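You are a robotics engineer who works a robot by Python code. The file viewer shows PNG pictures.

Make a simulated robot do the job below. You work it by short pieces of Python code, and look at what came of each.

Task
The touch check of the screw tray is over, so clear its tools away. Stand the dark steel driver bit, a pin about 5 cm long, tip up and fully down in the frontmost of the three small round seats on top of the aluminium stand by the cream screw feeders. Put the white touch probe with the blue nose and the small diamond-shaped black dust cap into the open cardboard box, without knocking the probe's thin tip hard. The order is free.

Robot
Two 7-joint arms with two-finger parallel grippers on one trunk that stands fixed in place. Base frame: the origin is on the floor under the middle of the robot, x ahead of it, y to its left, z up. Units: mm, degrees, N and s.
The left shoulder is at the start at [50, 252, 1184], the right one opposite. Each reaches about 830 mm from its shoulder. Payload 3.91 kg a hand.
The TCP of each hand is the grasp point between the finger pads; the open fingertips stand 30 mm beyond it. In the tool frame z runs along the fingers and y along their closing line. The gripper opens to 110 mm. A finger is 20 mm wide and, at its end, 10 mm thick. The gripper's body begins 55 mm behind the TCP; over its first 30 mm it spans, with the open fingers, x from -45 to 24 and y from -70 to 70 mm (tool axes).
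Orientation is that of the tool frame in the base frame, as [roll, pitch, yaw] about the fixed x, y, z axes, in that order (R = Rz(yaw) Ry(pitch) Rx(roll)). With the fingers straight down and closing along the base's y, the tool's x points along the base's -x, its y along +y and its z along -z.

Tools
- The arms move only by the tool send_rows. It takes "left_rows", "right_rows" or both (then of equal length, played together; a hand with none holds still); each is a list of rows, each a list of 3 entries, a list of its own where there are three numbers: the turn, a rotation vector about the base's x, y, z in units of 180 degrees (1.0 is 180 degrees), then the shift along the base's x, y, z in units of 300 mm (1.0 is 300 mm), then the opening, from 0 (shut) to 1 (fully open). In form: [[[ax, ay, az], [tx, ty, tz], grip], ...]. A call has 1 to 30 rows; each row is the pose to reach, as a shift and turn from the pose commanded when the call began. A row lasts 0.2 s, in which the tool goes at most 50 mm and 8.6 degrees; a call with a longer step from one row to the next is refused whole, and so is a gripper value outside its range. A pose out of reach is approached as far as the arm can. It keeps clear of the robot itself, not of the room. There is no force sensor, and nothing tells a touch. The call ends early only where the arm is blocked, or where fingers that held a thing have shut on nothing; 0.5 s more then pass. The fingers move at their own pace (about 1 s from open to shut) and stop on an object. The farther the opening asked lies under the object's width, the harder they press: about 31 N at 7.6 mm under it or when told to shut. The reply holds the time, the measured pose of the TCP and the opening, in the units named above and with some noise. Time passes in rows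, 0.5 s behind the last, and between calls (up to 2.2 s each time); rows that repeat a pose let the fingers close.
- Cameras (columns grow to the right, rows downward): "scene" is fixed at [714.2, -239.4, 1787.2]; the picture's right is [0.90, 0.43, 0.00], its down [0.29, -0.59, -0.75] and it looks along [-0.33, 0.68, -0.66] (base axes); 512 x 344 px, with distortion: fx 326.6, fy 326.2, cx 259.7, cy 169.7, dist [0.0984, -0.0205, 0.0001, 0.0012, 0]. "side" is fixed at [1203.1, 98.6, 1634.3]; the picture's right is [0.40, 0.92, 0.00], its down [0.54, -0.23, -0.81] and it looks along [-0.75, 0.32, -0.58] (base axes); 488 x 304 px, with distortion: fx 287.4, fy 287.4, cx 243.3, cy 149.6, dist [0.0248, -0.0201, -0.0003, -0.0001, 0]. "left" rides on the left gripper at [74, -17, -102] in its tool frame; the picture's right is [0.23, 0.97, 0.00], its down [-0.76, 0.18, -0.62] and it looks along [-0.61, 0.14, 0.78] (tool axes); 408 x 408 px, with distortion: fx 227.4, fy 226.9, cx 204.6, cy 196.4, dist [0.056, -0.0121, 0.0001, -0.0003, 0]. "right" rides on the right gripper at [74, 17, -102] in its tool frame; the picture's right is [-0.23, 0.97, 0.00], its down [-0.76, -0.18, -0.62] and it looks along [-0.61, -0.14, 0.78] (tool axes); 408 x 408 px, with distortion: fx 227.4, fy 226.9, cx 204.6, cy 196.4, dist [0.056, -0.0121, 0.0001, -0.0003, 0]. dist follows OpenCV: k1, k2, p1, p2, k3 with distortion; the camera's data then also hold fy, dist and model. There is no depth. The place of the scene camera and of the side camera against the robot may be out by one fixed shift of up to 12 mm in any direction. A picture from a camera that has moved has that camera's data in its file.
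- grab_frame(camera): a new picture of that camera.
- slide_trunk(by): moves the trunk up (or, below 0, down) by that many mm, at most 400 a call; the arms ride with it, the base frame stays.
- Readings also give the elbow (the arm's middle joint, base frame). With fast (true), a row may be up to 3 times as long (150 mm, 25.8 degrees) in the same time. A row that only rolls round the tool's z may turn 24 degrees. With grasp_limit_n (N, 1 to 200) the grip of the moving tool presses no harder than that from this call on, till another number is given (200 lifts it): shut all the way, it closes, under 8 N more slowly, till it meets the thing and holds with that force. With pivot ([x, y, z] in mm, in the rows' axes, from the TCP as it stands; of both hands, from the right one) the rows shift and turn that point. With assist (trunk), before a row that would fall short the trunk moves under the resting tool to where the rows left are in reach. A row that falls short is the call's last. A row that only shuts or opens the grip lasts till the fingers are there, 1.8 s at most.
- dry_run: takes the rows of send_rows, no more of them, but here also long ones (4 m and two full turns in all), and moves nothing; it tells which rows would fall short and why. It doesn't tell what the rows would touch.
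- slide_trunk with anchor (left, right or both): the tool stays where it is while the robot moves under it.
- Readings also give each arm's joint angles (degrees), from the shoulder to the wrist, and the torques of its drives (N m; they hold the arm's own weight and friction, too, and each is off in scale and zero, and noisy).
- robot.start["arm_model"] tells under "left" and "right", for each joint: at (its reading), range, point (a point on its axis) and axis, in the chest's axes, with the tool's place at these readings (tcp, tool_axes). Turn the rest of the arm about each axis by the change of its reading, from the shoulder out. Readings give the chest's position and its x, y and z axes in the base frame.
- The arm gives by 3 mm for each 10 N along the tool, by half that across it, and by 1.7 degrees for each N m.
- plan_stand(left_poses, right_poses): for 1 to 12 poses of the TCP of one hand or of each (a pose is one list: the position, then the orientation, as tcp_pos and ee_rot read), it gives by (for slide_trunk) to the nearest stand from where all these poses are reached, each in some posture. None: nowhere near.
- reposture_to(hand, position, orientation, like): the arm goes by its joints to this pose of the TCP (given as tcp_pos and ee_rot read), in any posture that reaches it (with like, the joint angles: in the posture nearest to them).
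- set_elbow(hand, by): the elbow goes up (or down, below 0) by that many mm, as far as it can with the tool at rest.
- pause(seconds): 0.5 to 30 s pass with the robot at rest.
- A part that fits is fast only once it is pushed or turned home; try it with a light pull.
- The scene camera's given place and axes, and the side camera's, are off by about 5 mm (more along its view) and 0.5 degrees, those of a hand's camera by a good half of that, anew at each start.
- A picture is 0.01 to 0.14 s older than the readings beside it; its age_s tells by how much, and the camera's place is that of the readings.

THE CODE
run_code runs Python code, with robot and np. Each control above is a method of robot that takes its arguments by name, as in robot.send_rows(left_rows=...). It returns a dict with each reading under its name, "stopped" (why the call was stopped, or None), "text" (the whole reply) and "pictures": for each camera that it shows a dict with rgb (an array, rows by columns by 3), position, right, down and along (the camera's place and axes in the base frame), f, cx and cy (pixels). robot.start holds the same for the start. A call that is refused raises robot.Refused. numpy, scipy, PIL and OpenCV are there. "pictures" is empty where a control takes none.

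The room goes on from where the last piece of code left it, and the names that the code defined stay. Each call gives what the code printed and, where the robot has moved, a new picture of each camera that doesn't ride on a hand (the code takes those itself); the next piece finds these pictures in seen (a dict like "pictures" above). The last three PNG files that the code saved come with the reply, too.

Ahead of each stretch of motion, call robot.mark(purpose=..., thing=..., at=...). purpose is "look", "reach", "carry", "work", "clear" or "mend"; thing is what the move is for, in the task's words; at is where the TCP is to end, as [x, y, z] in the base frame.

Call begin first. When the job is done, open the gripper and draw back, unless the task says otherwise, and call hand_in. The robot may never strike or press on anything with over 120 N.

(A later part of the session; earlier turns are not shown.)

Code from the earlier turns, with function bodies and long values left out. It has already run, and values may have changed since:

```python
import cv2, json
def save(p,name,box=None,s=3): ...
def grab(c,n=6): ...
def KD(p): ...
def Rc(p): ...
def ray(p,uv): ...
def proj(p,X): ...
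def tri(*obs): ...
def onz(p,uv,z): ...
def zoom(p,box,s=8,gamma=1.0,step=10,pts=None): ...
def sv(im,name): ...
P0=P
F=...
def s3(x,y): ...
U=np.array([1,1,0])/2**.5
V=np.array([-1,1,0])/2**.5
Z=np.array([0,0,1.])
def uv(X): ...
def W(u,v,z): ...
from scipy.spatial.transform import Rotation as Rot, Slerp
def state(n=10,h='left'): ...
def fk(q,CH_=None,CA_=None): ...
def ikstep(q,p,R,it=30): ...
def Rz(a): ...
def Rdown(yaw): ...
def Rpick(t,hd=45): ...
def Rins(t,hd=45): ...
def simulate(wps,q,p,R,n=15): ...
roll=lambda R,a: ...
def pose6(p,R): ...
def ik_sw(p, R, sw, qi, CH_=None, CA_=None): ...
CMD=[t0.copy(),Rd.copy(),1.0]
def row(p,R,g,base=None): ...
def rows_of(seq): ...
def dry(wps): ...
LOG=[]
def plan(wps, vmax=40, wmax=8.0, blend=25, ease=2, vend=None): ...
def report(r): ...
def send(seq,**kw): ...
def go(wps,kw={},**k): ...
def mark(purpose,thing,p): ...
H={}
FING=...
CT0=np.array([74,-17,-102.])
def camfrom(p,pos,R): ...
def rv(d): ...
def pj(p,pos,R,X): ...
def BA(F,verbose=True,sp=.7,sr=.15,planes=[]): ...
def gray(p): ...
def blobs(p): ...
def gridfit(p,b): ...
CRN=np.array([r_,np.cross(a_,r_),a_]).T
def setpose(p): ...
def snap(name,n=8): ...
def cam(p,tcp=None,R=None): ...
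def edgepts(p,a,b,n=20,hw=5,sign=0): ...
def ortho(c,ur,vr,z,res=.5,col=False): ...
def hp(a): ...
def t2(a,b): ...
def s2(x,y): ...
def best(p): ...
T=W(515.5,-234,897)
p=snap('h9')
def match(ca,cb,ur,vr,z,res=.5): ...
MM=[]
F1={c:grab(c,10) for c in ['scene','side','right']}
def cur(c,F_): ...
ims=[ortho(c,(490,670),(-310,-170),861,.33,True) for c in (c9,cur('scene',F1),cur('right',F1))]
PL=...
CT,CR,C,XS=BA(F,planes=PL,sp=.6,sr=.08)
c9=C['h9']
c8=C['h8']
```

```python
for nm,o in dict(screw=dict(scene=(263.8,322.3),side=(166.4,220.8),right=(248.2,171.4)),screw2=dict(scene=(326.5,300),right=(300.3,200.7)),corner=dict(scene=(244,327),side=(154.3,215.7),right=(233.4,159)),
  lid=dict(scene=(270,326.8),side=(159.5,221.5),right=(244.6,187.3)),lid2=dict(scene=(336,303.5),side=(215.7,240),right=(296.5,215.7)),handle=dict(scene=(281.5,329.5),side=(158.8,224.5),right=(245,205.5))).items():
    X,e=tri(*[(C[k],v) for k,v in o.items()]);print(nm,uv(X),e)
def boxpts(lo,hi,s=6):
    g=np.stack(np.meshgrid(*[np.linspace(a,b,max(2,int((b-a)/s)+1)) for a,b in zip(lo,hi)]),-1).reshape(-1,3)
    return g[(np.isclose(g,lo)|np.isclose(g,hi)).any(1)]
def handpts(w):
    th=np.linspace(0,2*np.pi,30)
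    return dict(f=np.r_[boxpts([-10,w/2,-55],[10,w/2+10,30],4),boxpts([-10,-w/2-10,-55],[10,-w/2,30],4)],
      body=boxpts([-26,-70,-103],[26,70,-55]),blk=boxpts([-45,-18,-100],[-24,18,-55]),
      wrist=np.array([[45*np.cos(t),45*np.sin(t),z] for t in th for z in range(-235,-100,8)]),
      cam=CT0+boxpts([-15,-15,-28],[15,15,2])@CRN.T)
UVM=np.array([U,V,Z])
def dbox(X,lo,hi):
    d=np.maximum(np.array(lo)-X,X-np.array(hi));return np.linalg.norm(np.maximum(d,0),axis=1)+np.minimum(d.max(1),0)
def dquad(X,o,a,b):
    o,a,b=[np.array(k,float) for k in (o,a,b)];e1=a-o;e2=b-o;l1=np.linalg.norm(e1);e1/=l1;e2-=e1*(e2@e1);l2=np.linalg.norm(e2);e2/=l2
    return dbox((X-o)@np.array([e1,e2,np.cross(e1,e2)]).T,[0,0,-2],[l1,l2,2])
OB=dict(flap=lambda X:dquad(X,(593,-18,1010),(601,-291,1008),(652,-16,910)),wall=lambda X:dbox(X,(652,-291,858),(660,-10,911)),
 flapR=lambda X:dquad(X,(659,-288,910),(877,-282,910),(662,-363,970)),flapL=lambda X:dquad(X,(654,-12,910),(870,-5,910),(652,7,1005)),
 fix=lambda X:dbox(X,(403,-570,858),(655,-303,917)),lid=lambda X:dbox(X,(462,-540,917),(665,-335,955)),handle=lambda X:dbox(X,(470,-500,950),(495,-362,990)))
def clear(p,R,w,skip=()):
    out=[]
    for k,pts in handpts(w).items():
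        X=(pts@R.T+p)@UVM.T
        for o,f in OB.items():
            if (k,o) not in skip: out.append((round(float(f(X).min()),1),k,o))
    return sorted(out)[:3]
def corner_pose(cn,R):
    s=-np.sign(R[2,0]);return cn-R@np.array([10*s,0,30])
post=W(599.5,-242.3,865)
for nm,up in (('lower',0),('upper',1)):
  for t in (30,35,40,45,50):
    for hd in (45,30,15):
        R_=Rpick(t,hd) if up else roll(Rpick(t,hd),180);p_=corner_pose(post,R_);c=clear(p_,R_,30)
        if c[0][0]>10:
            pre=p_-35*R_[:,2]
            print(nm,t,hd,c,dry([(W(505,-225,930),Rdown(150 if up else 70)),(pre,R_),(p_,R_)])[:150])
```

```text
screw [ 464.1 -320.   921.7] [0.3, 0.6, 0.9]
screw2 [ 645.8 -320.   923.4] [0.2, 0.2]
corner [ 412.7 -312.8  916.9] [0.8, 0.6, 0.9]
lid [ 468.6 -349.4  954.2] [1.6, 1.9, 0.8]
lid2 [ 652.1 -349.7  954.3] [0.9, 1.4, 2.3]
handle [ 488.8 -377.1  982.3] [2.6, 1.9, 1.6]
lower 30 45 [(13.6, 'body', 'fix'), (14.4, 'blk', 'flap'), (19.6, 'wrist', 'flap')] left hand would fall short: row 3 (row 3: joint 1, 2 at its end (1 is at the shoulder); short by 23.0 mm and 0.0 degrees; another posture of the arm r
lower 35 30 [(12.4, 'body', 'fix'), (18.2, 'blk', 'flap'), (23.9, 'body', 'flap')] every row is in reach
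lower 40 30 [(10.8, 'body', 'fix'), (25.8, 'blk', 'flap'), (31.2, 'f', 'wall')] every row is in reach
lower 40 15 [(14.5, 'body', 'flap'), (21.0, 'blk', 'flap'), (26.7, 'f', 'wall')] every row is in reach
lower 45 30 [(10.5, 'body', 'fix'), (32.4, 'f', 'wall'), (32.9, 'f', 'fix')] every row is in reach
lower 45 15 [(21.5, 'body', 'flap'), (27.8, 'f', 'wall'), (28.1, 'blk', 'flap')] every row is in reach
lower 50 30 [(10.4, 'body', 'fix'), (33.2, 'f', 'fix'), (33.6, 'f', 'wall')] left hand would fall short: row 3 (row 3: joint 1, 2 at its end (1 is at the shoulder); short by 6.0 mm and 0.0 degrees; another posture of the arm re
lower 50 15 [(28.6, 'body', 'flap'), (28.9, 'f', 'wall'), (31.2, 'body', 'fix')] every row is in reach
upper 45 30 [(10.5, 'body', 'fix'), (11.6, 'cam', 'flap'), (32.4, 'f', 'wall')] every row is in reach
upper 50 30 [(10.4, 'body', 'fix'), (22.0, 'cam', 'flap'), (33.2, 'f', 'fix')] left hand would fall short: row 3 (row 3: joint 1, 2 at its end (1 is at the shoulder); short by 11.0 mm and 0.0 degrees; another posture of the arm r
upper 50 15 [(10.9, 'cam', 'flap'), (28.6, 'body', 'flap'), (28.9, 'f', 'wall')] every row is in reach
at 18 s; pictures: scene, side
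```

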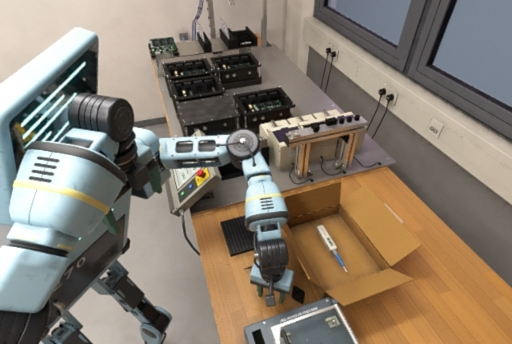

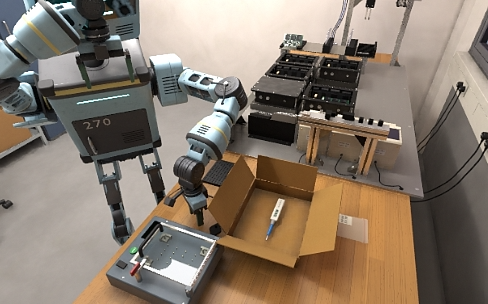

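```python
OB['fix']=lambda X:dbox(X,(408,-570,858),(657,-309,922));OB['lid']=lambda X:dbox(X,(465,-540,917),(668,-340,957))
hp_=handpts(52);h9=C['h9']
ims=[]
for c,box in (('scene',(235,205,315,315)),('side',(155,135,235,245))):
    pts=np.r_[CT0+boxpts([-15,-15,-28],[15,15,2],40)@CRN.T,boxpts([-26,-70,-103],[26,70,-55],200),boxpts([-45,-18,-100],[-24,18,-55],200)]
    ims.append(zoom(F1[c],box,8,.8,pts=proj(C[c],pts@h9['R'].T+h9['tcp'])))
sv(np.hstack(ims),'a.png')
def pathclear(seq,skip=(),w=None):
    return min((clear(p,R,g*110 if w is None else w,skip)[0],i) for i,(p,R,g) in enumerate(seq))
def hv(hd): return np.array([np.cos(np.radians(hd)),np.sin(np.radians(hd)),0])
def mid(Ra,Rb,s): return Slerp([0,1],Rot.from_matrix([Ra,Rb]))(s).as_matrix()
for t,hd in ((47,24),(48,22),(50,22),(50,19),(52,19),(54,17)):
    R_=Rpick(t,hd);p_=corner_pose(post,R_);pre=p_-25*hv(hd)+15*Z
    seq=plan([(W(495,-215,915),mid(CMD[1],R_,.5),.35),(pre,R_,.27),(p_,R_,.27)])
    print(t,hd,clear(p_,R_,30),pathclear(seq),len(seq),dry(seq)[:140])
```

```text
47 24 [(11.7, 'cam', 'flap'), (22.7, 'body', 'fix'), (30.8, 'f', 'wall')] ((11.7, 'cam', 'flap'), 16) 17 every row is in reach
48 22 [(12.2, 'cam', 'flap'), (25.4, 'body', 'fix'), (30.4, 'f', 'wall')] ((12.2, 'cam', 'flap'), 16) 17 every row is in reach
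50 22 [(16.1, 'cam', 'flap'), (25.7, 'body', 'fix'), (30.9, 'f', 'wall')] ((13.0, 'body', 'flap'), 0) 17 every row is in reach
50 19 [(13.8, 'cam', 'flap'), (29.5, 'body', 'fix'), (30.0, 'f', 'wall')] ((12.9, 'body', 'flap'), 0) 16 every row is in reach
52 19 [(17.9, 'cam', 'flap'), (29.9, 'body', 'fix'), (30.5, 'f', 'wall')] ((12.9, 'body', 'flap'), 0) 17 every row is in reach
54 17 [(20.3, 'cam', 'flap'), (30.4, 'f', 'wall'), (32.9, 'body', 'fix')] ((12.9, 'body', 'flap'), 0) 16 every row is in reach
at 18 s; pictures: scene, side, a.png
```

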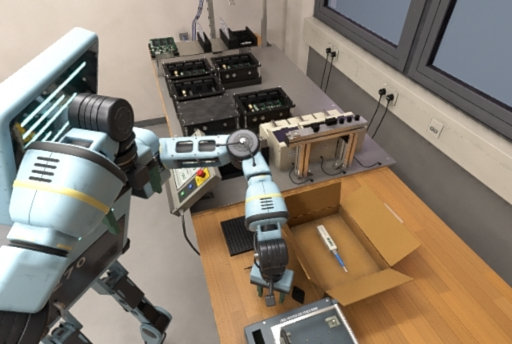

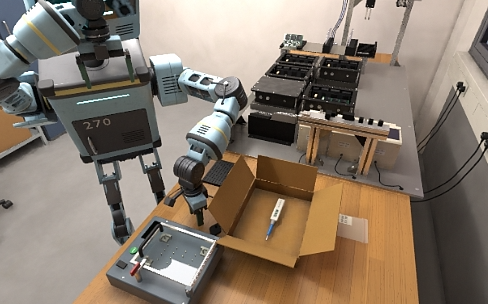

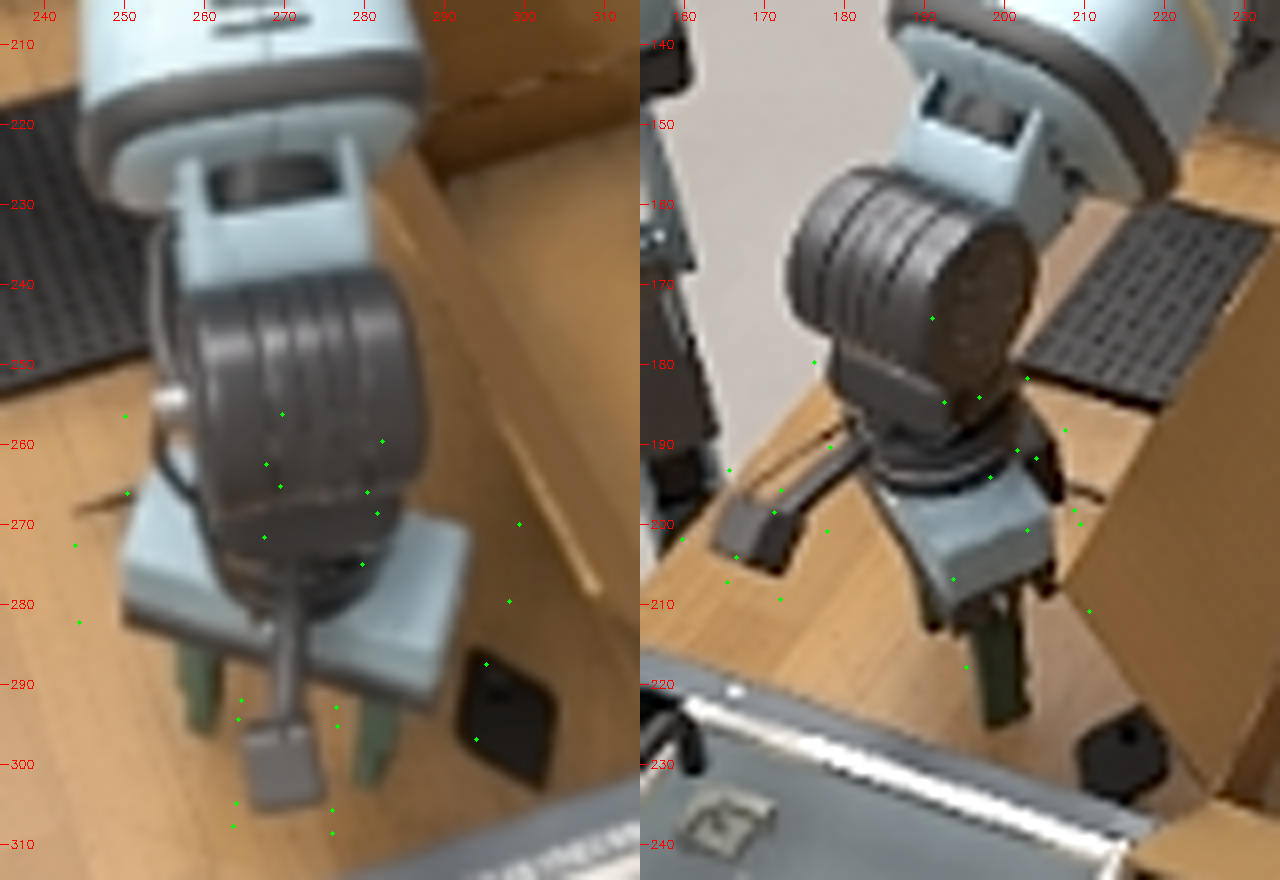

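```python
Rcap=Rpick(50,22);p_=corner_pose(post,Rcap);pre=p_-22*hv(22)+12*Z
mark('mend','dust cap',pre)
seq=plan([(W(497,-216,915),mid(CMD[1],Rcap,.5),.35),(pre,Rcap,.27)],ease=1);print(pathclear(seq))
r=send(seq)
p=snap('h10');best(p); sv(zoom(p,(0,0,408,270),3,.7,step=20),'a.png');c=cam(p)
sv(zoom(p,(150,100,260,200),9,.55,pts=proj(c,[W(599.5,-242.3,863),W(599.5,-242.3,874)])),'b.png');print(uv(p['tcp']-CMD[0]))
```

```text
((12.9, 'body', 'flap'), 0)
15 rows
t 21.9 stopped None | tcp uv [ 563.8 -226.9  902.4] err [-0.4  0.1 -1.5] rot err [-0.1   0.07  0.22] w 31.5
  q [-63.8, 144.0, 54.8, 111.0, -150.0, 76.2, 119.9] tau [19.47, 0.03, 5.26, -0.18, -0.47, 0.34, -0.02] elbow uv [ 540.1   67.9 1194.5] chest [31.2, 0.1, 1192.7]
 cam-tcp uv [ 562.7 -226.1  901.4] minus cmd [-1.3  1.1 -2.5] rot [-0.24  0.09  0.36]
[-0.8  0.8 -1.6]
at 22 s; pictures: scene, side, a.png, b.png
```

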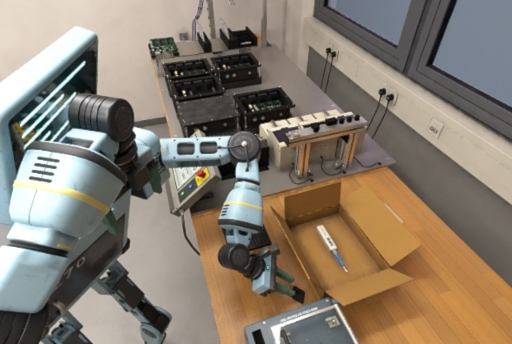

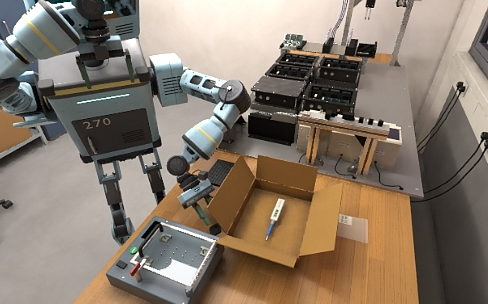

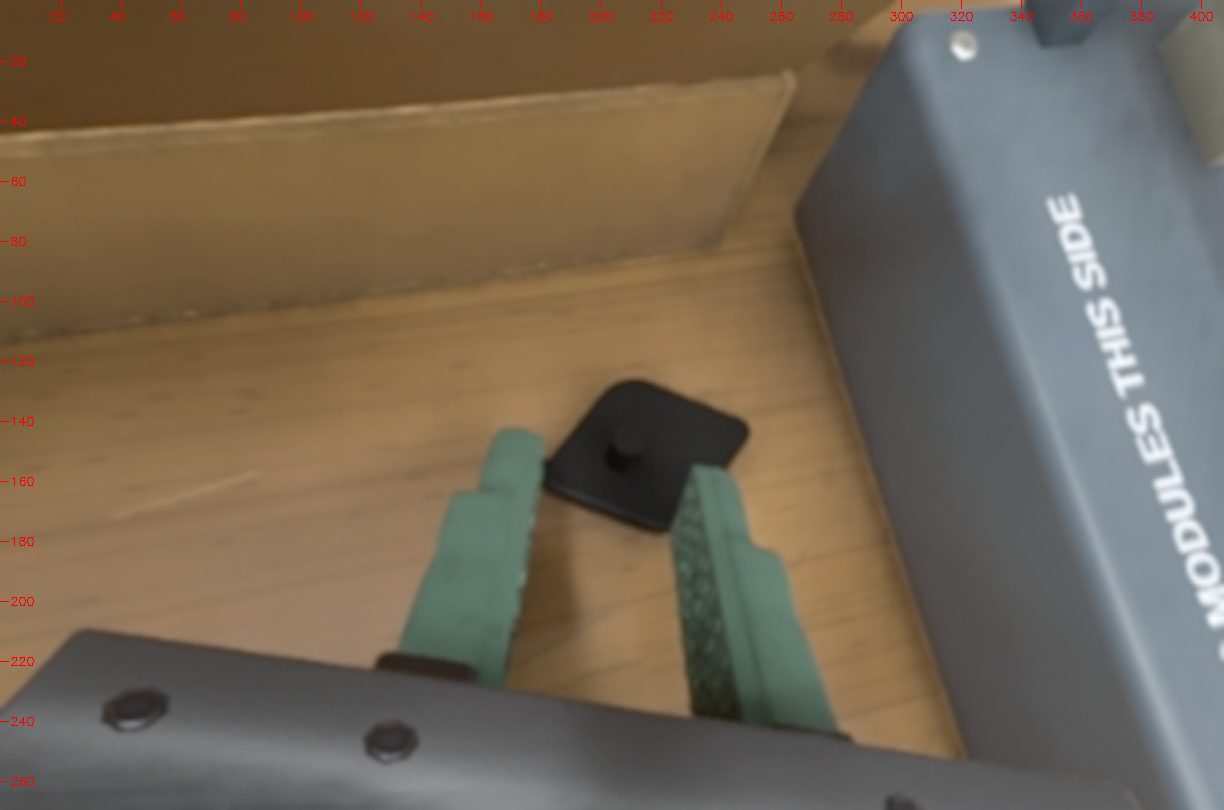

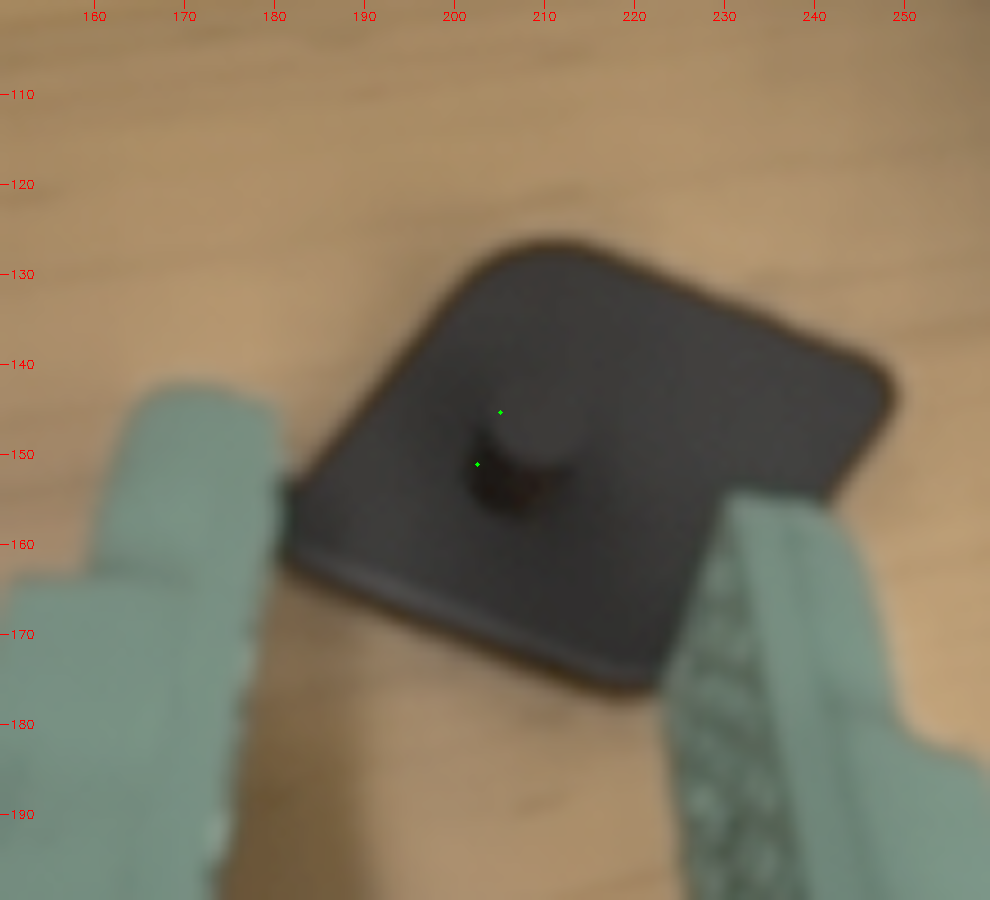

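```python
F['ptop']=dict(h9=(90,200.6),h10=(209.6,146.2));F['pbase']=dict(h9=(96,190.3),h10=(206.8,152))
F['ctip']=dict(h9=(54.5,148.7),h10=(249.2,142.6))
F['screw2']=dict(scene=(326.5,300),right=(300.3,200.7),h10=(321,14.5))
F['screw']=dict(scene=(263.8,322.3),side=(166.4,220.8),right=(248.2,171.4))
FING+=[((180.5,144.3),(10,-15.75,30)),((229.8,154),(10,15.75,30)),((222.8,177.5),(-10,15.75,30))]
CT,CR,C,XS=BA(F,planes=PL,sp=.7,sr=.1)
ims=[ortho(c,(560,660),(-300,-200),858,.25,True) for c in (C['h8'],C['h9'],C['h10'])]
sv((255*(np.clip(np.hstack(ims),0,255)/255)**.7).astype(np.uint8),'b.png')
ims=[ortho(c,(520,640),(-345,-295),922,.2,True) for c in (C['h8'],C['h10'])]
sv((255*(np.clip(np.vstack(ims),0,255)/255)**.7).astype(np.uint8),'a.png')
```

```text
handeye [ 0.05  0.83 -0.21 -0.17  0.29  0.37] shift [  1.8 -10.7   1. ] cost 74.5
fing [[-0.1, -0.3], [0.1, 0.3], [0.4, -1.0], [-0.6, 0.5], [1.1, -0.3], [-0.5, -0.8], [-1.0, 0.7], [1.2, -0.2], [0.3, -0.0], [-1.0, 1.7]]
  scene [ 0.27 -2.3   1.64 -0.1   0.06  0.07]
  side [ 0.3  -0.58 -1.29 -0.14 -0.15  0.13]
  right [ 4.41  1.72 -8.81 -0.03 -0.11 -0.06]
  h1 [-0.21  0.13 -0.2   0.   -0.02  0.01]
  left [-0.43  0.11  0.08  0.01  0.07 -0.01]
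  h2 [-0.04  0.16  0.1   0.    0.    0.02]
  h8 [-0.08 -0.01  0.36  0.01  0.02 -0.04]
  h9 [ 0.72 -0.09  0.14  0.   -0.01  0.04]
  h10 [-0.3  -0.42 -0.04 -0.   -0.   -0.01]
bit_tip [ 468.7 -120.3  864.4] [0.8 0.8 1.6] {'scene': 0.3, 'side': 0.1, 'left': 0.1, 'right': 0.2}
bit_mid [ 496.7 -120.   865.2] [0.8 0.8 1.6] {'scene': 0.4, 'side': 0.4, 'left': 0.2, 'right': 0.4}
bit_end [ 521.5 -120.   860.9] [0.6 0.8 1.2] {'scene': 0.1, 'left': 0.2, 'right': 0.3, 'h8': 0.2}
ptip [512.9 -85.3 884.7] [0.8 0.8 1.7] {'scene': 0.6, 'side': 0.3, 'left': 0.3, 'right': 0.3}
pblue [512.9 -64.7 885.3] [0.8 0.8 1.6] {'scene': 0.3, 'side': 0.2, 'left': 0.4, 'right': 0.4}
pgrey [513.4 -20.4 885.9] [0.6 0.6 1.5] {'scene': 0.8, 'side': 0.5, 'left': 0.2, 'right': 0.9, 'h1': 0.5}
tr1 [441.4 -57.1 869.4] [0.5 0.5 0.9] {'scene': 0.5, 'side': 0.8, 'left': 0.3, 'right': 0.3, 'h1': 0.5, 'h2': 0.1}
tr2 [586.  -57.7 869.5] [0.8 0.8 0.9] {'scene': 0.4, 'left': 0.2, 'right': 0.1}
tr3 [585.7  88.4 869.5] [0.6 0.8 0.9] {'scene': 0.2, 'left': 0.4, 'h1': 0.5, 'h2': 0.2}
tr4 [441.2  88.5 869.5] [0.8 0.7 0.9] {'scene': 0.3, 'side': 0.2, 'left': 0.4, 'h1': 0.2}
cap1 [ 517.7 -205.6  863.5] [0.6 0.7 1.3] {'scene': 0.4, 'side': 0.7, 'left': 0.6, 'right': 0.6, 'h8': 0.6}
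cap2 [ 515.9 -263.3  863.5] [0.6 0.6 1.3] {'scene': 0.4, 'side': 0.6, 'left': 0.6, 'right': 0.6, 'h8': 0.5}
caph [ 516.3 -226.7  866.9] [0.9 0.8 1.6] {'scene': 0.2, 'side': 0.3, 'left': 0.4, 'right': 0.2}
disp [513.4  24.9 893.6] [0.6 0.6 1.2] {'h1': 1.2, 'left': 0.1, 'right': 0.4, 'scene': 0.1, 'h2': 0.6}
scr1 [623.2  13.5 858. ] [0.6 0.9 1.4] {'h1': 0.4, 'h2': 0.2}
scr2 [616.4  47.5 858. ] [0.6 1.  1.4] {'h1': 0.6, 'h2': 0.4}
ptop [ 596.  -244.2  878.1] [0.6 0.8 1.2] {'h9': 0.0, 'h10': 0.1}
pbase [ 596.2 -244.4  866.7] [0.6 0.8 1.2] {'h9': 0.1, 'h10': 0.1}
ctip [ 597.8 -279.8  865.9] [0.8 0.7 1.2] {'h9': 0.1, 'h10': 0.1}
screw2 [ 647.7 -319.2  920.9] [1.4 0.7 1.1] {'scene': 0.2, 'right': 0.3, 'h10': 0.1}
screw [ 464.3 -319.8  921.3] [1.1 1.  1.7] {'scene': 0.1, 'side': 0.1, 'right': 0.2}
at 22 s; pictures: b.png, a.png
```

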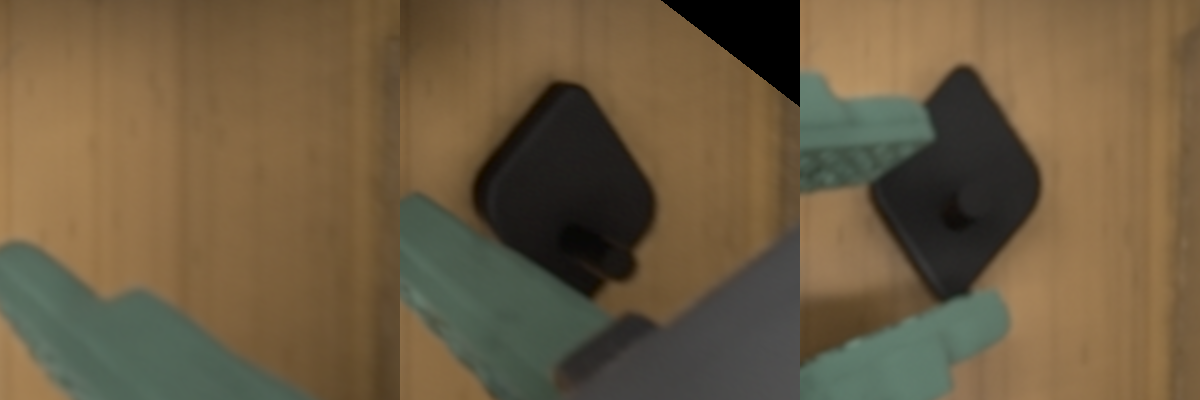

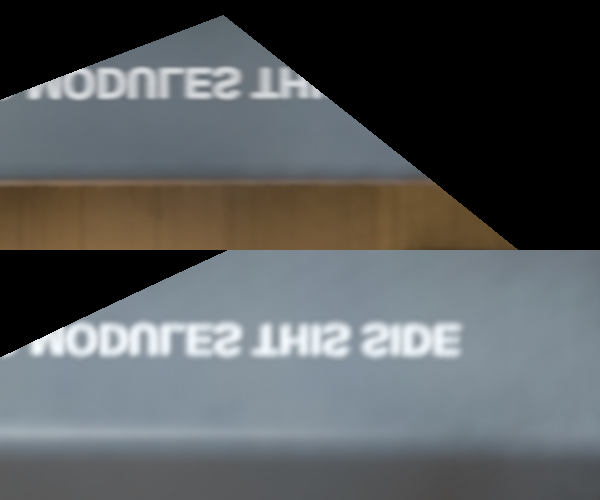

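```python
T=corner_pose(W(597.3,-244.9,869.8),Rcap)
mark('reach','dust cap',T)
seq=plan([(T,Rcap,.2)],vmax=15,ease=1)+[(T,Rcap,0)]
r=send(seq,grasp_limit_n=20)
p=snap('h11');best(p); sv(zoom(p,(0,0,408,270),3,.7,step=20),'a.png');c=cam(p)
sv(zoom(p,(140,120,260,220),9,.55,pts=proj(c,[XS['pbase'],XS['ptop'],XS['ctip']])),'b.png');print(uv(p['tcp']-CMD[0]))
```

```text
4 rows
t 23.6 stopped None | tcp uv [ 583.  -238.5  896.5] err [ 0.7  0.6 -0.2] rot err [-0.07  0.19  0.  ] w 6.6
  q [-64.3, 144.8, 54.7, 106.1, -149.7, 72.2, 118.0] tau [20.83, -0.03, 4.93, -0.04, -0.44, 0.19, -0.06] elbow uv [ 538.4   60.4 1188.1] chest [31.2, 0.1, 1192.7]
 cam-tcp uv [ 582.2 -237.8  896.7] minus cmd [ 0.2  0.6 -0. ] rot [-0.16  0.2  -0.01]
[0.4 0.3 0.2]
at 24 s; pictures: scene, side, a.png, b.png
```

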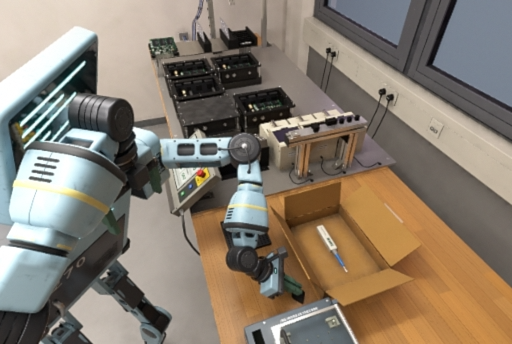

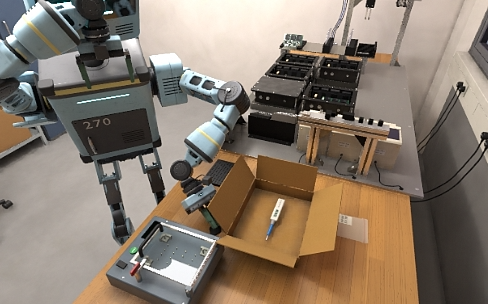

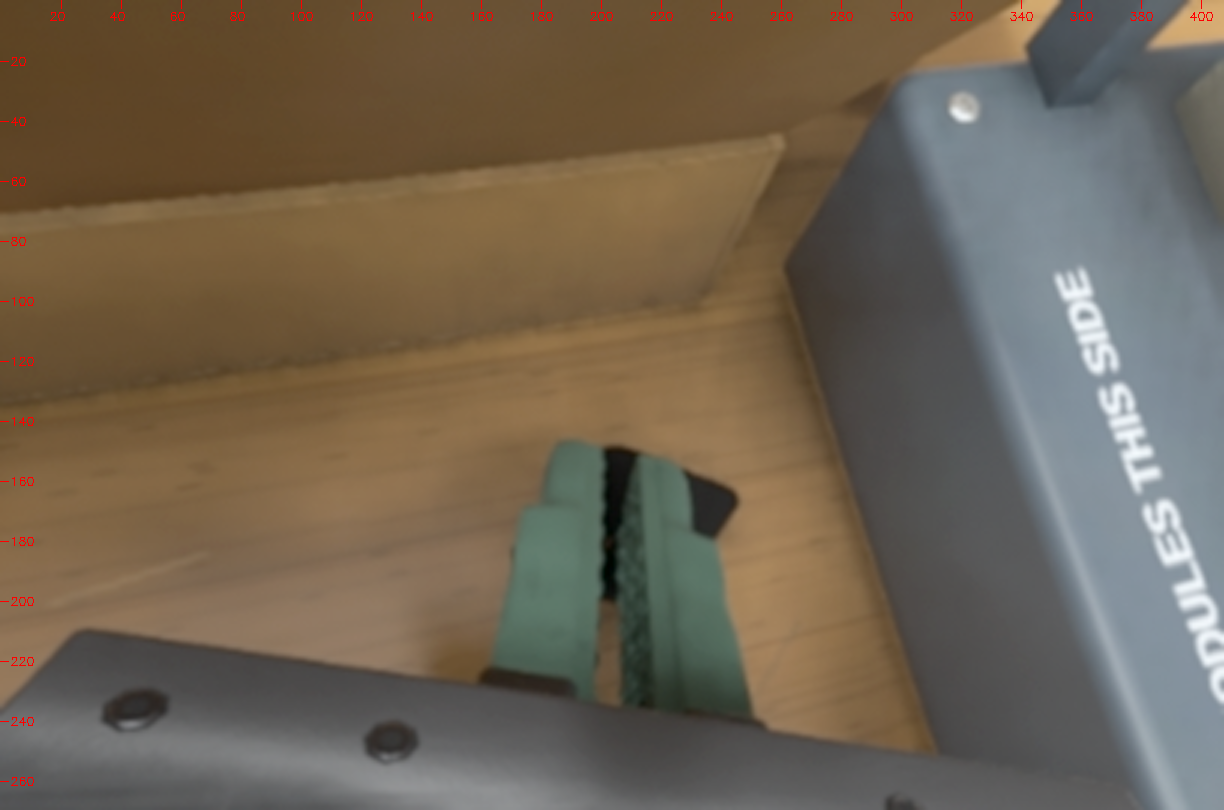

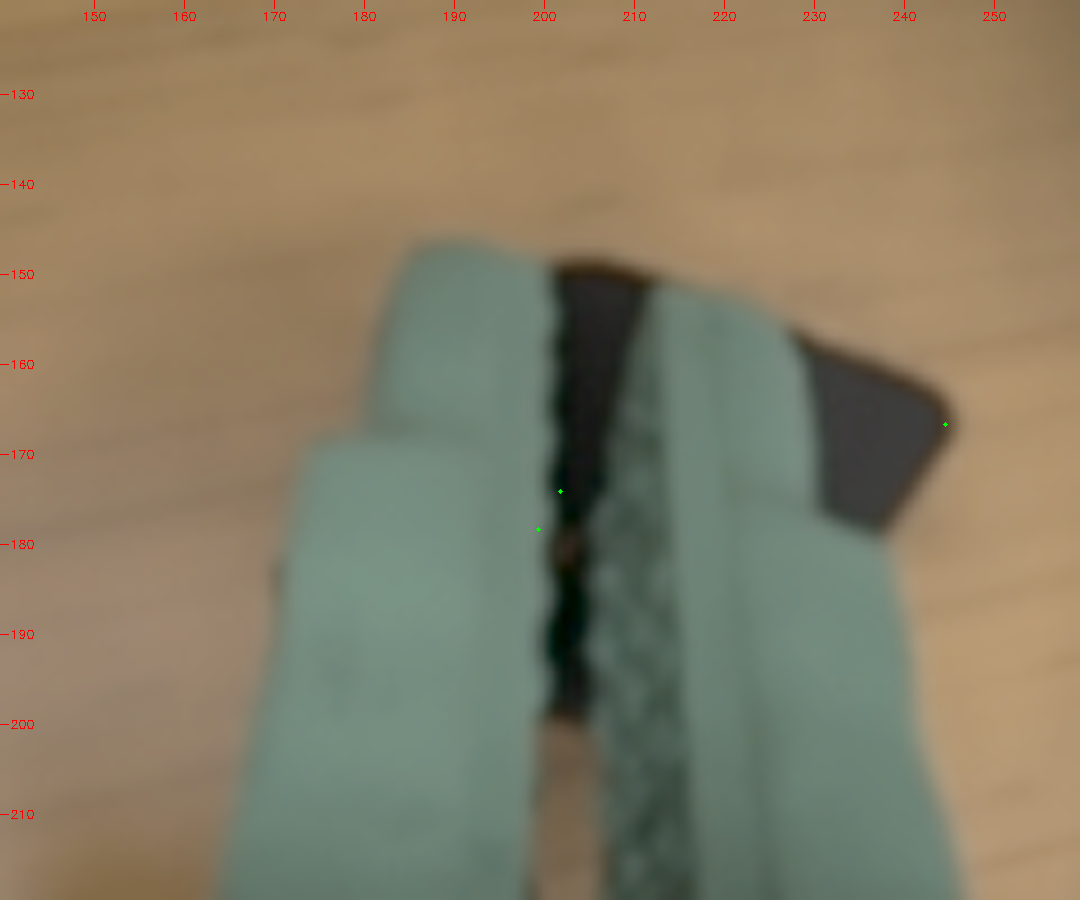

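```python
OB['probe']=lambda X:np.minimum(dbox(X,(754,-158,860),(783,-52,886)),dbox(X,(760,-240,860),(777,-158,883)))
OB['wallB']=lambda X:dbox(X,(870,-291,858),(878,-5,911));OB['wallR']=lambda X:dbox(X,(655,-291,858),(878,-281,911));OB['wallL']=lambda X:dbox(X,(655,-15,858),(878,-4,911))
OB['flapB']=lambda X:dquad(X,(871,-5,910),(877,-282,910),(954,-5,982))
Tcap=CMD[0].copy()
capw=np.array([W(596+a,-252+b,z) for z in (861,867) for s in np.linspace(0,1,8) for a,b in ((22*s,30*(1-s)),(-22*s,30*(1-s)),(22*s,-30*(1-s)),(-22*s,-30*(1-s)))])
HELD={'held':(capw-Tcap)@Rcap}
def handpts(w):
    th=np.linspace(0,2*np.pi,30)
    sph=np.array([[48*np.cos(t)*np.cos(b),48*np.sin(t)*np.cos(b),-190+48*np.sin(b)] for t in th for b in np.linspace(-1.5,1.5,15)])
    return dict(f=np.r_[boxpts([-10,w/2,-55],[10,w/2+13,30],4),boxpts([-10,-w/2-13,-55],[10,-w/2,30],4)],
      body=boxpts([-25,-60,-95],[25,60,-55]),blk=boxpts([-45,-18,-100],[-24,18,-55]),
      wrist=np.r_[sph,np.array([[40*np.cos(t),40*np.sin(t),z] for t in th for z in range(-190,-95,8)])],
      cam=CT0+boxpts([-13,-13,-28],[13,13,0])@CRN.T,**HELD)
for hd in (22,10,0,-10):
    for u,v in ((825,-160),(825,-190),(825,-215)):
        R_=Rpick(50,hd);p_=corner_pose(W(u,v,871),R_)
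        w=[(Tcap+W(-8,3,15),Rcap,0),(W(530,-215,945),Rcap,0),(W(535,-195,1085),Rcap,0),(np.r_[p_[:2],1085],R_,0),(p_,R_,0)]
        seq=plan(w,vmax=45,blend=18)
        print(hd,u,v,clear(p_,R_,30),pathclear(seq,w=7),len(seq),dry(seq)[:120])
```

```text
22 825 -160 [(13.1, 'blk', 'probe'), (13.9, 'f', 'probe'), (20.8, 'held', 'probe')] ((13.1, 'blk', 'probe'), 16) 17 every row is in reach
22 825 -190 [(13.1, 'blk', 'probe'), (16.1, 'f', 'probe'), (22.2, 'f', 'wallB')] ((13.1, 'blk', 'probe'), 16) 17 every row is in reach
22 825 -215 [(14.5, 'blk', 'probe'), (16.1, 'f', 'probe'), (22.2, 'f', 'wallB')] ((14.5, 'blk', 'probe'), 16) 17 every row is in reach
10 825 -160 [(11.4, 'f', 'probe'), (12.8, 'blk', 'probe'), (18.2, 'held', 'probe')] ((12.8, 'blk', 'probe'), 16) 17 every row is in reach
10 825 -190 [(12.8, 'blk', 'probe'), (14.6, 'f', 'probe'), (18.4, 'f', 'wallB')] ((12.8, 'blk', 'probe'), 16) 17 every row is in reach
10 825 -215 [(12.8, 'blk', 'probe'), (14.6, 'f', 'probe'), (18.4, 'f', 'wallB')] ((12.8, 'blk', 'probe'), 16) 17 every row is in reach
0 825 -160 [(6.6, 'wrist', 'flapL'), (8.6, 'f', 'probe'), (12.8, 'blk', 'probe')] ((6.6, 'wrist', 'flapL'), 16) 17 every row is in reach
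0 825 -190 [(12.8, 'blk', 'probe'), (13.8, 'f', 'probe'), (16.1, 'f', 'wallB')] ((12.8, 'blk', 'probe'), 16) 17 every row is in reach
0 825 -215 [(12.8, 'blk', 'probe'), (13.8, 'f', 'probe'), (16.1, 'f', 'wallB')] ((12.8, 'blk', 'probe'), 16) 17 every row is in reach
-10 825 -160 [(-2.0, 'wrist', 'flapL'), (7.4, 'f', 'probe'), (12.8, 'blk', 'probe')] ((-2.0, 'wrist', 'flapL'), 16) 17 every row is in reach
-10 825 -190 [(12.8, 'blk', 'probe'), (14.0, 'f', 'probe'), (14.7, 'f', 'wallB')] ((12.8, 'blk', 'probe'), 16) 17 every row is in reach
-10 825 -215 [(12.8, 'blk', 'probe'), (14.0, 'f', 'probe'), (14.7, 'f', 'wallB')] ((12.8, 'blk', 'probe'), 16) 17 every row is in reach
at 24 s; pictures: scene, side
```

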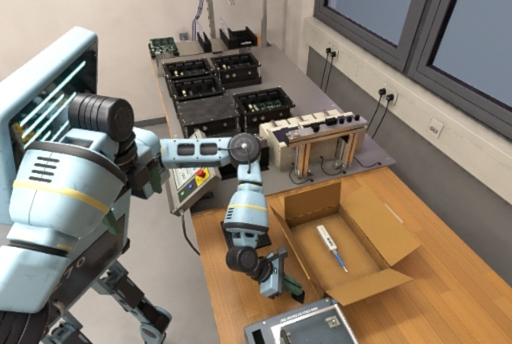

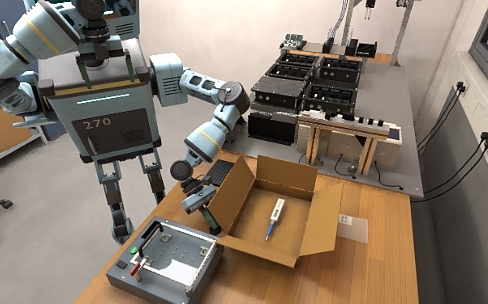

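```python
Rpl=Rpick(46,8);Tpl=corner_pose(W(828,-210,873.5),Rpl)
w=[(Tcap+W(-10,4,16),Rcap,0),(W(530,-215,945),Rcap,0),(W(535,-195,1088),Rcap,0),(np.r_[Tpl[:2],1085]-20*U,Rpl,0),(Tpl+6*Z,Rpl,0)]
seq=plan(w,vmax=42,blend=20,ease=3);print(pathclear(seq,w=7),len(seq))
def forearm(p,R,el):
    wr=p-190*R[:,2];a=el-wr;a/=np.linalg.norm(a);b=np.cross(a,Z);b/=np.linalg.norm(b);c=np.cross(a,b)
    X=np.array([wr+a*s+(60 if s>70 else 42)*(np.cos(t)*b+np.sin(t)*c) for s in range(0,250,8) for t in np.linspace(0,6.28,30)])@UVM.T
    return sorted((round(float(f(X).min()),1),o) for o,f in OB.items())[:2]
fa=[forearm(Tpl,Rpl,W(*e)) for e in ((538,60,1185),(535,100,1185),(530,65,1230))];print(fa)
assert min(f[0][0] for f in fa)>12 and pathclear(seq,w=7)[0][0]>12
mark('carry','dust cap',Tpl)
r=send(seq+[(Tpl+2*Z,Rpl,0),(Tpl,Rpl,0)])
p=snap('h12');best(p); sv(zoom(p,(0,0,408,270),3,.7,step=20),'a.png')
F1={c:grab(c,6) for c in ['scene','side']}
sv(np.hstack([zoom(F1['scene'],(265,170,415,310),5),zoom(F1['side'],(195,130,345,270),5)]),'b.png')
```

```text
((21.0, 'f', 'wallB'), 18) 19
[[(31.2, 'flap'), (41.7, 'flapL')], [(30.8, 'flap'), (34.4, 'flapL')], [(37.7, 'flap'), (50.0, 'flapL')]]
21 rows
t 28.1 stopped None | tcp uv [ 816.3 -200.1  901. ] err [-0.8  0.7 -0.5] rot err [ 0.03 -0.2  -0.  ] w 6.5
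  q [-64.8, 138.4, 51.1, 62.5, -115.1, 21.9, 60.1] tau [20.71, 1.19, 4.1, -1.82, -0.16, -0.28, 0.0] elbow uv [ 545.1   94.3 1180.7] chest [31.0, -1.5, 1190.3]
 cam-tcp uv [ 817.2 -199.4  902.2] minus cmd [0.9 1.8 0.7] rot [ 0.01 -0.22  0.05]
at 28 s; pictures: scene, side, a.png, b.png
```

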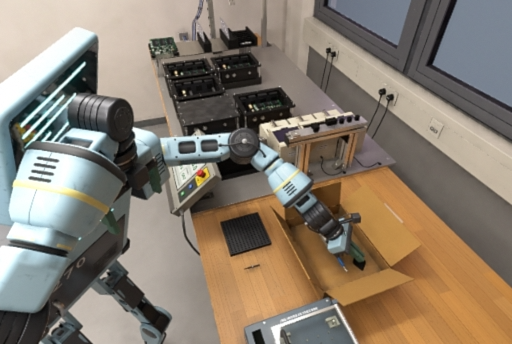

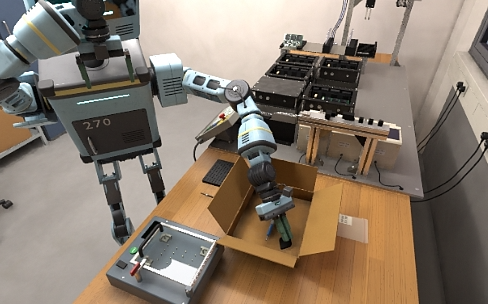

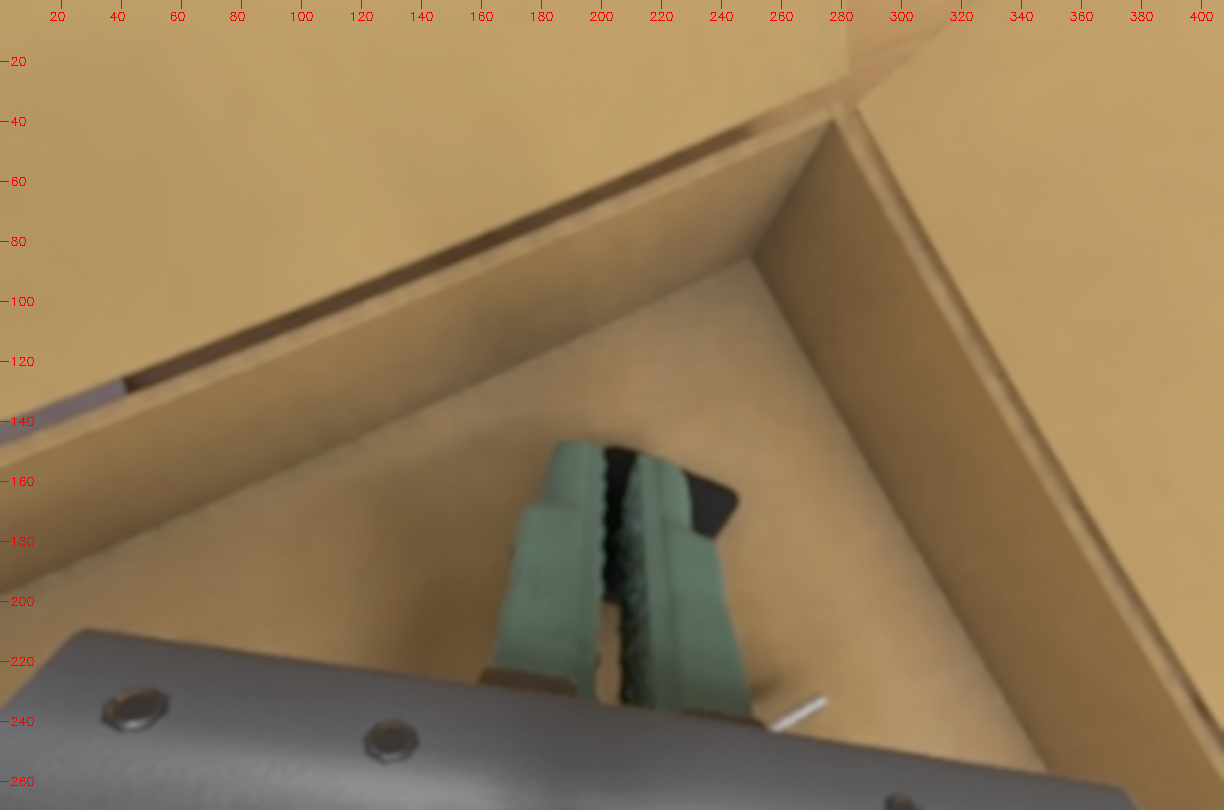

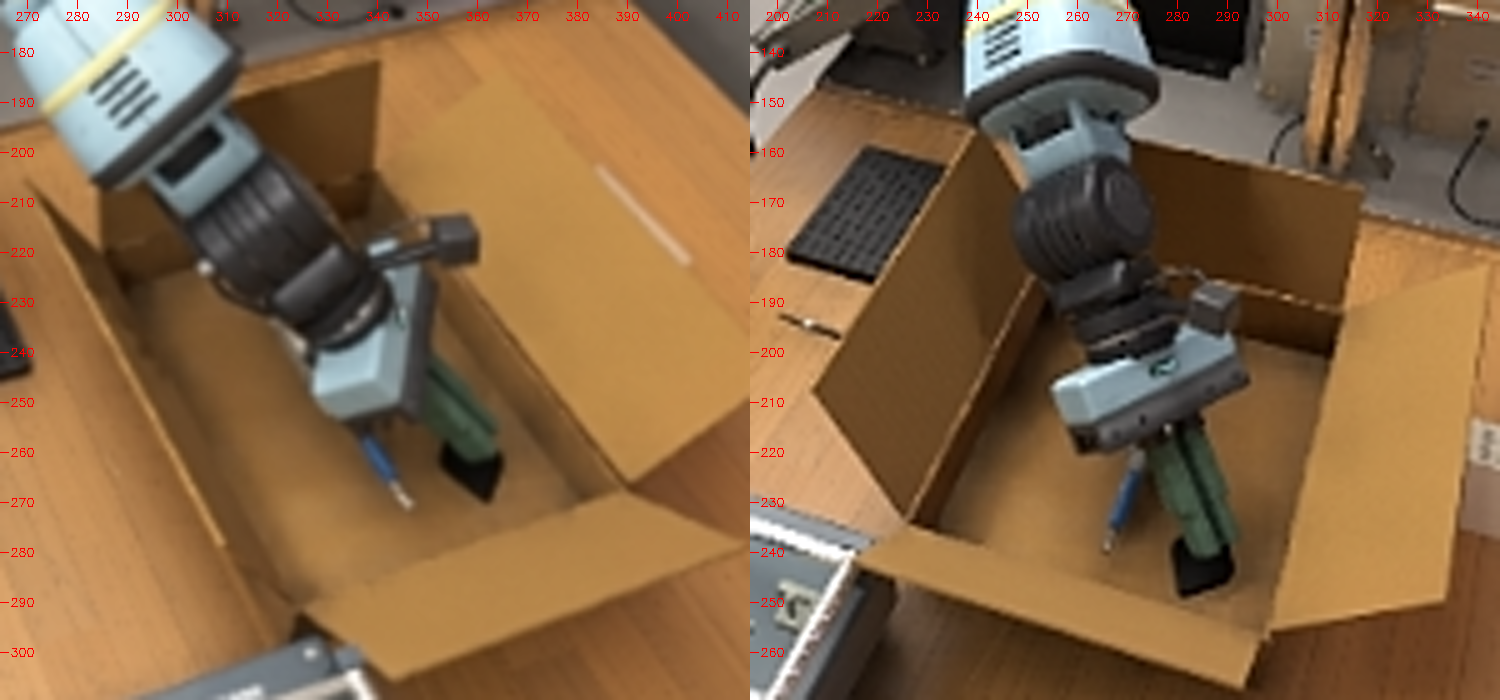

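```python
HELD={}
Rb=Rpick(45);Tb=corner_pose(W(484,-120,860),Rb)
T1=Tb+W(5,-25,75)
w=[(Tpl+W(-15,5,180),Rpick(46,12),.25),(W(480,-160,1080),Rpick(45,38),.3),(T1,Rb,.3)]
print(dry(w+[(Tb+15*Z,Rb),(Tb,Rb)]))
d=dry(w+[(Tb+15*Z,Rb),(Tb,Rb),(W(500,-70,1100),roll(Rb,30)),(W(700,100,1200),roll(Rb,110)),(W(900,225,1200),Rins(45)),(W(942,225,1140),Rins(45))]);print(d)
assert d.startswith('every')
mark('clear','dust cap',Tpl-Z)
r=send([(Tpl-1.2*Z,Rpl,0),(Tpl-1.2*Z,Rpl,.2)])
p=snap('h13');best(p); sv(zoom(p,(0,0,408,270),3,.7,step=20),'a.png')
seq=plan(w,vmax=46,blend=28);print(pathclear(seq),len(seq));assert pathclear(seq)[0][0]>10
mark('reach','driver bit',T1)
r=send(seq)
p=snap('b1',16);best(p); sv(zoom(p,(0,0,408,270),3,.7,step=20),'b.png')
q=proj(cam(p),XS['bit_mid'])[0].astype(int);sv(zoom(p,(q[0]-45,q[1]-45,q[0]+45,q[1]+45),11,.6),'c.png')
```

```text
every row is in reach
every row is in reach
2 rows
t 28.9 stopped None | tcp uv [ 816.6 -200.7  899.7] err [-0.1  0.5 -0.6] rot err [-0.1   0.19  0.03] w 22.2
  q [-65.0, 138.6, 50.9, 62.1, -113.8, 21.8, 59.1] tau [23.16, 0.73, 4.41, -2.52, -0.16, -0.31, -0.08] elbow uv [ 547.4   96.9 1176.7] chest [31.5, -1.3, 1190.1]
 cam-tcp uv [ 816.6 -199.9  899.2] minus cmd [ 0.3  1.3 -1.1] rot [-0.2   0.27  0.05]
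((17.6, 'f', 'wallB'), 0) 15
15 rows
t 32.4 stopped None | tcp uv [ 475.2 -145.   963.7] err [0.3 0.3 0.4] rot err [ 0.07 -0.07  0.1 ] w 31.6
  q [-54.6, 146.9, 56.8, 129.8, -124.9, 99.6, 144.6] tau [18.39, -0.19, 4.59, 0.55, -0.28, 0.38, -0.06] elbow uv [ 530.    52.2 1240.1] chest [30.8, 1.0, 1192.7]
 cam-tcp uv [ 475.4 -143.5  962.3] minus cmd [ 0.6  1.5 -0.9] rot [ 0.01 -0.21  0.2 ]
at 32 s; pictures: scene, side, a.png, b.png, c.png
```

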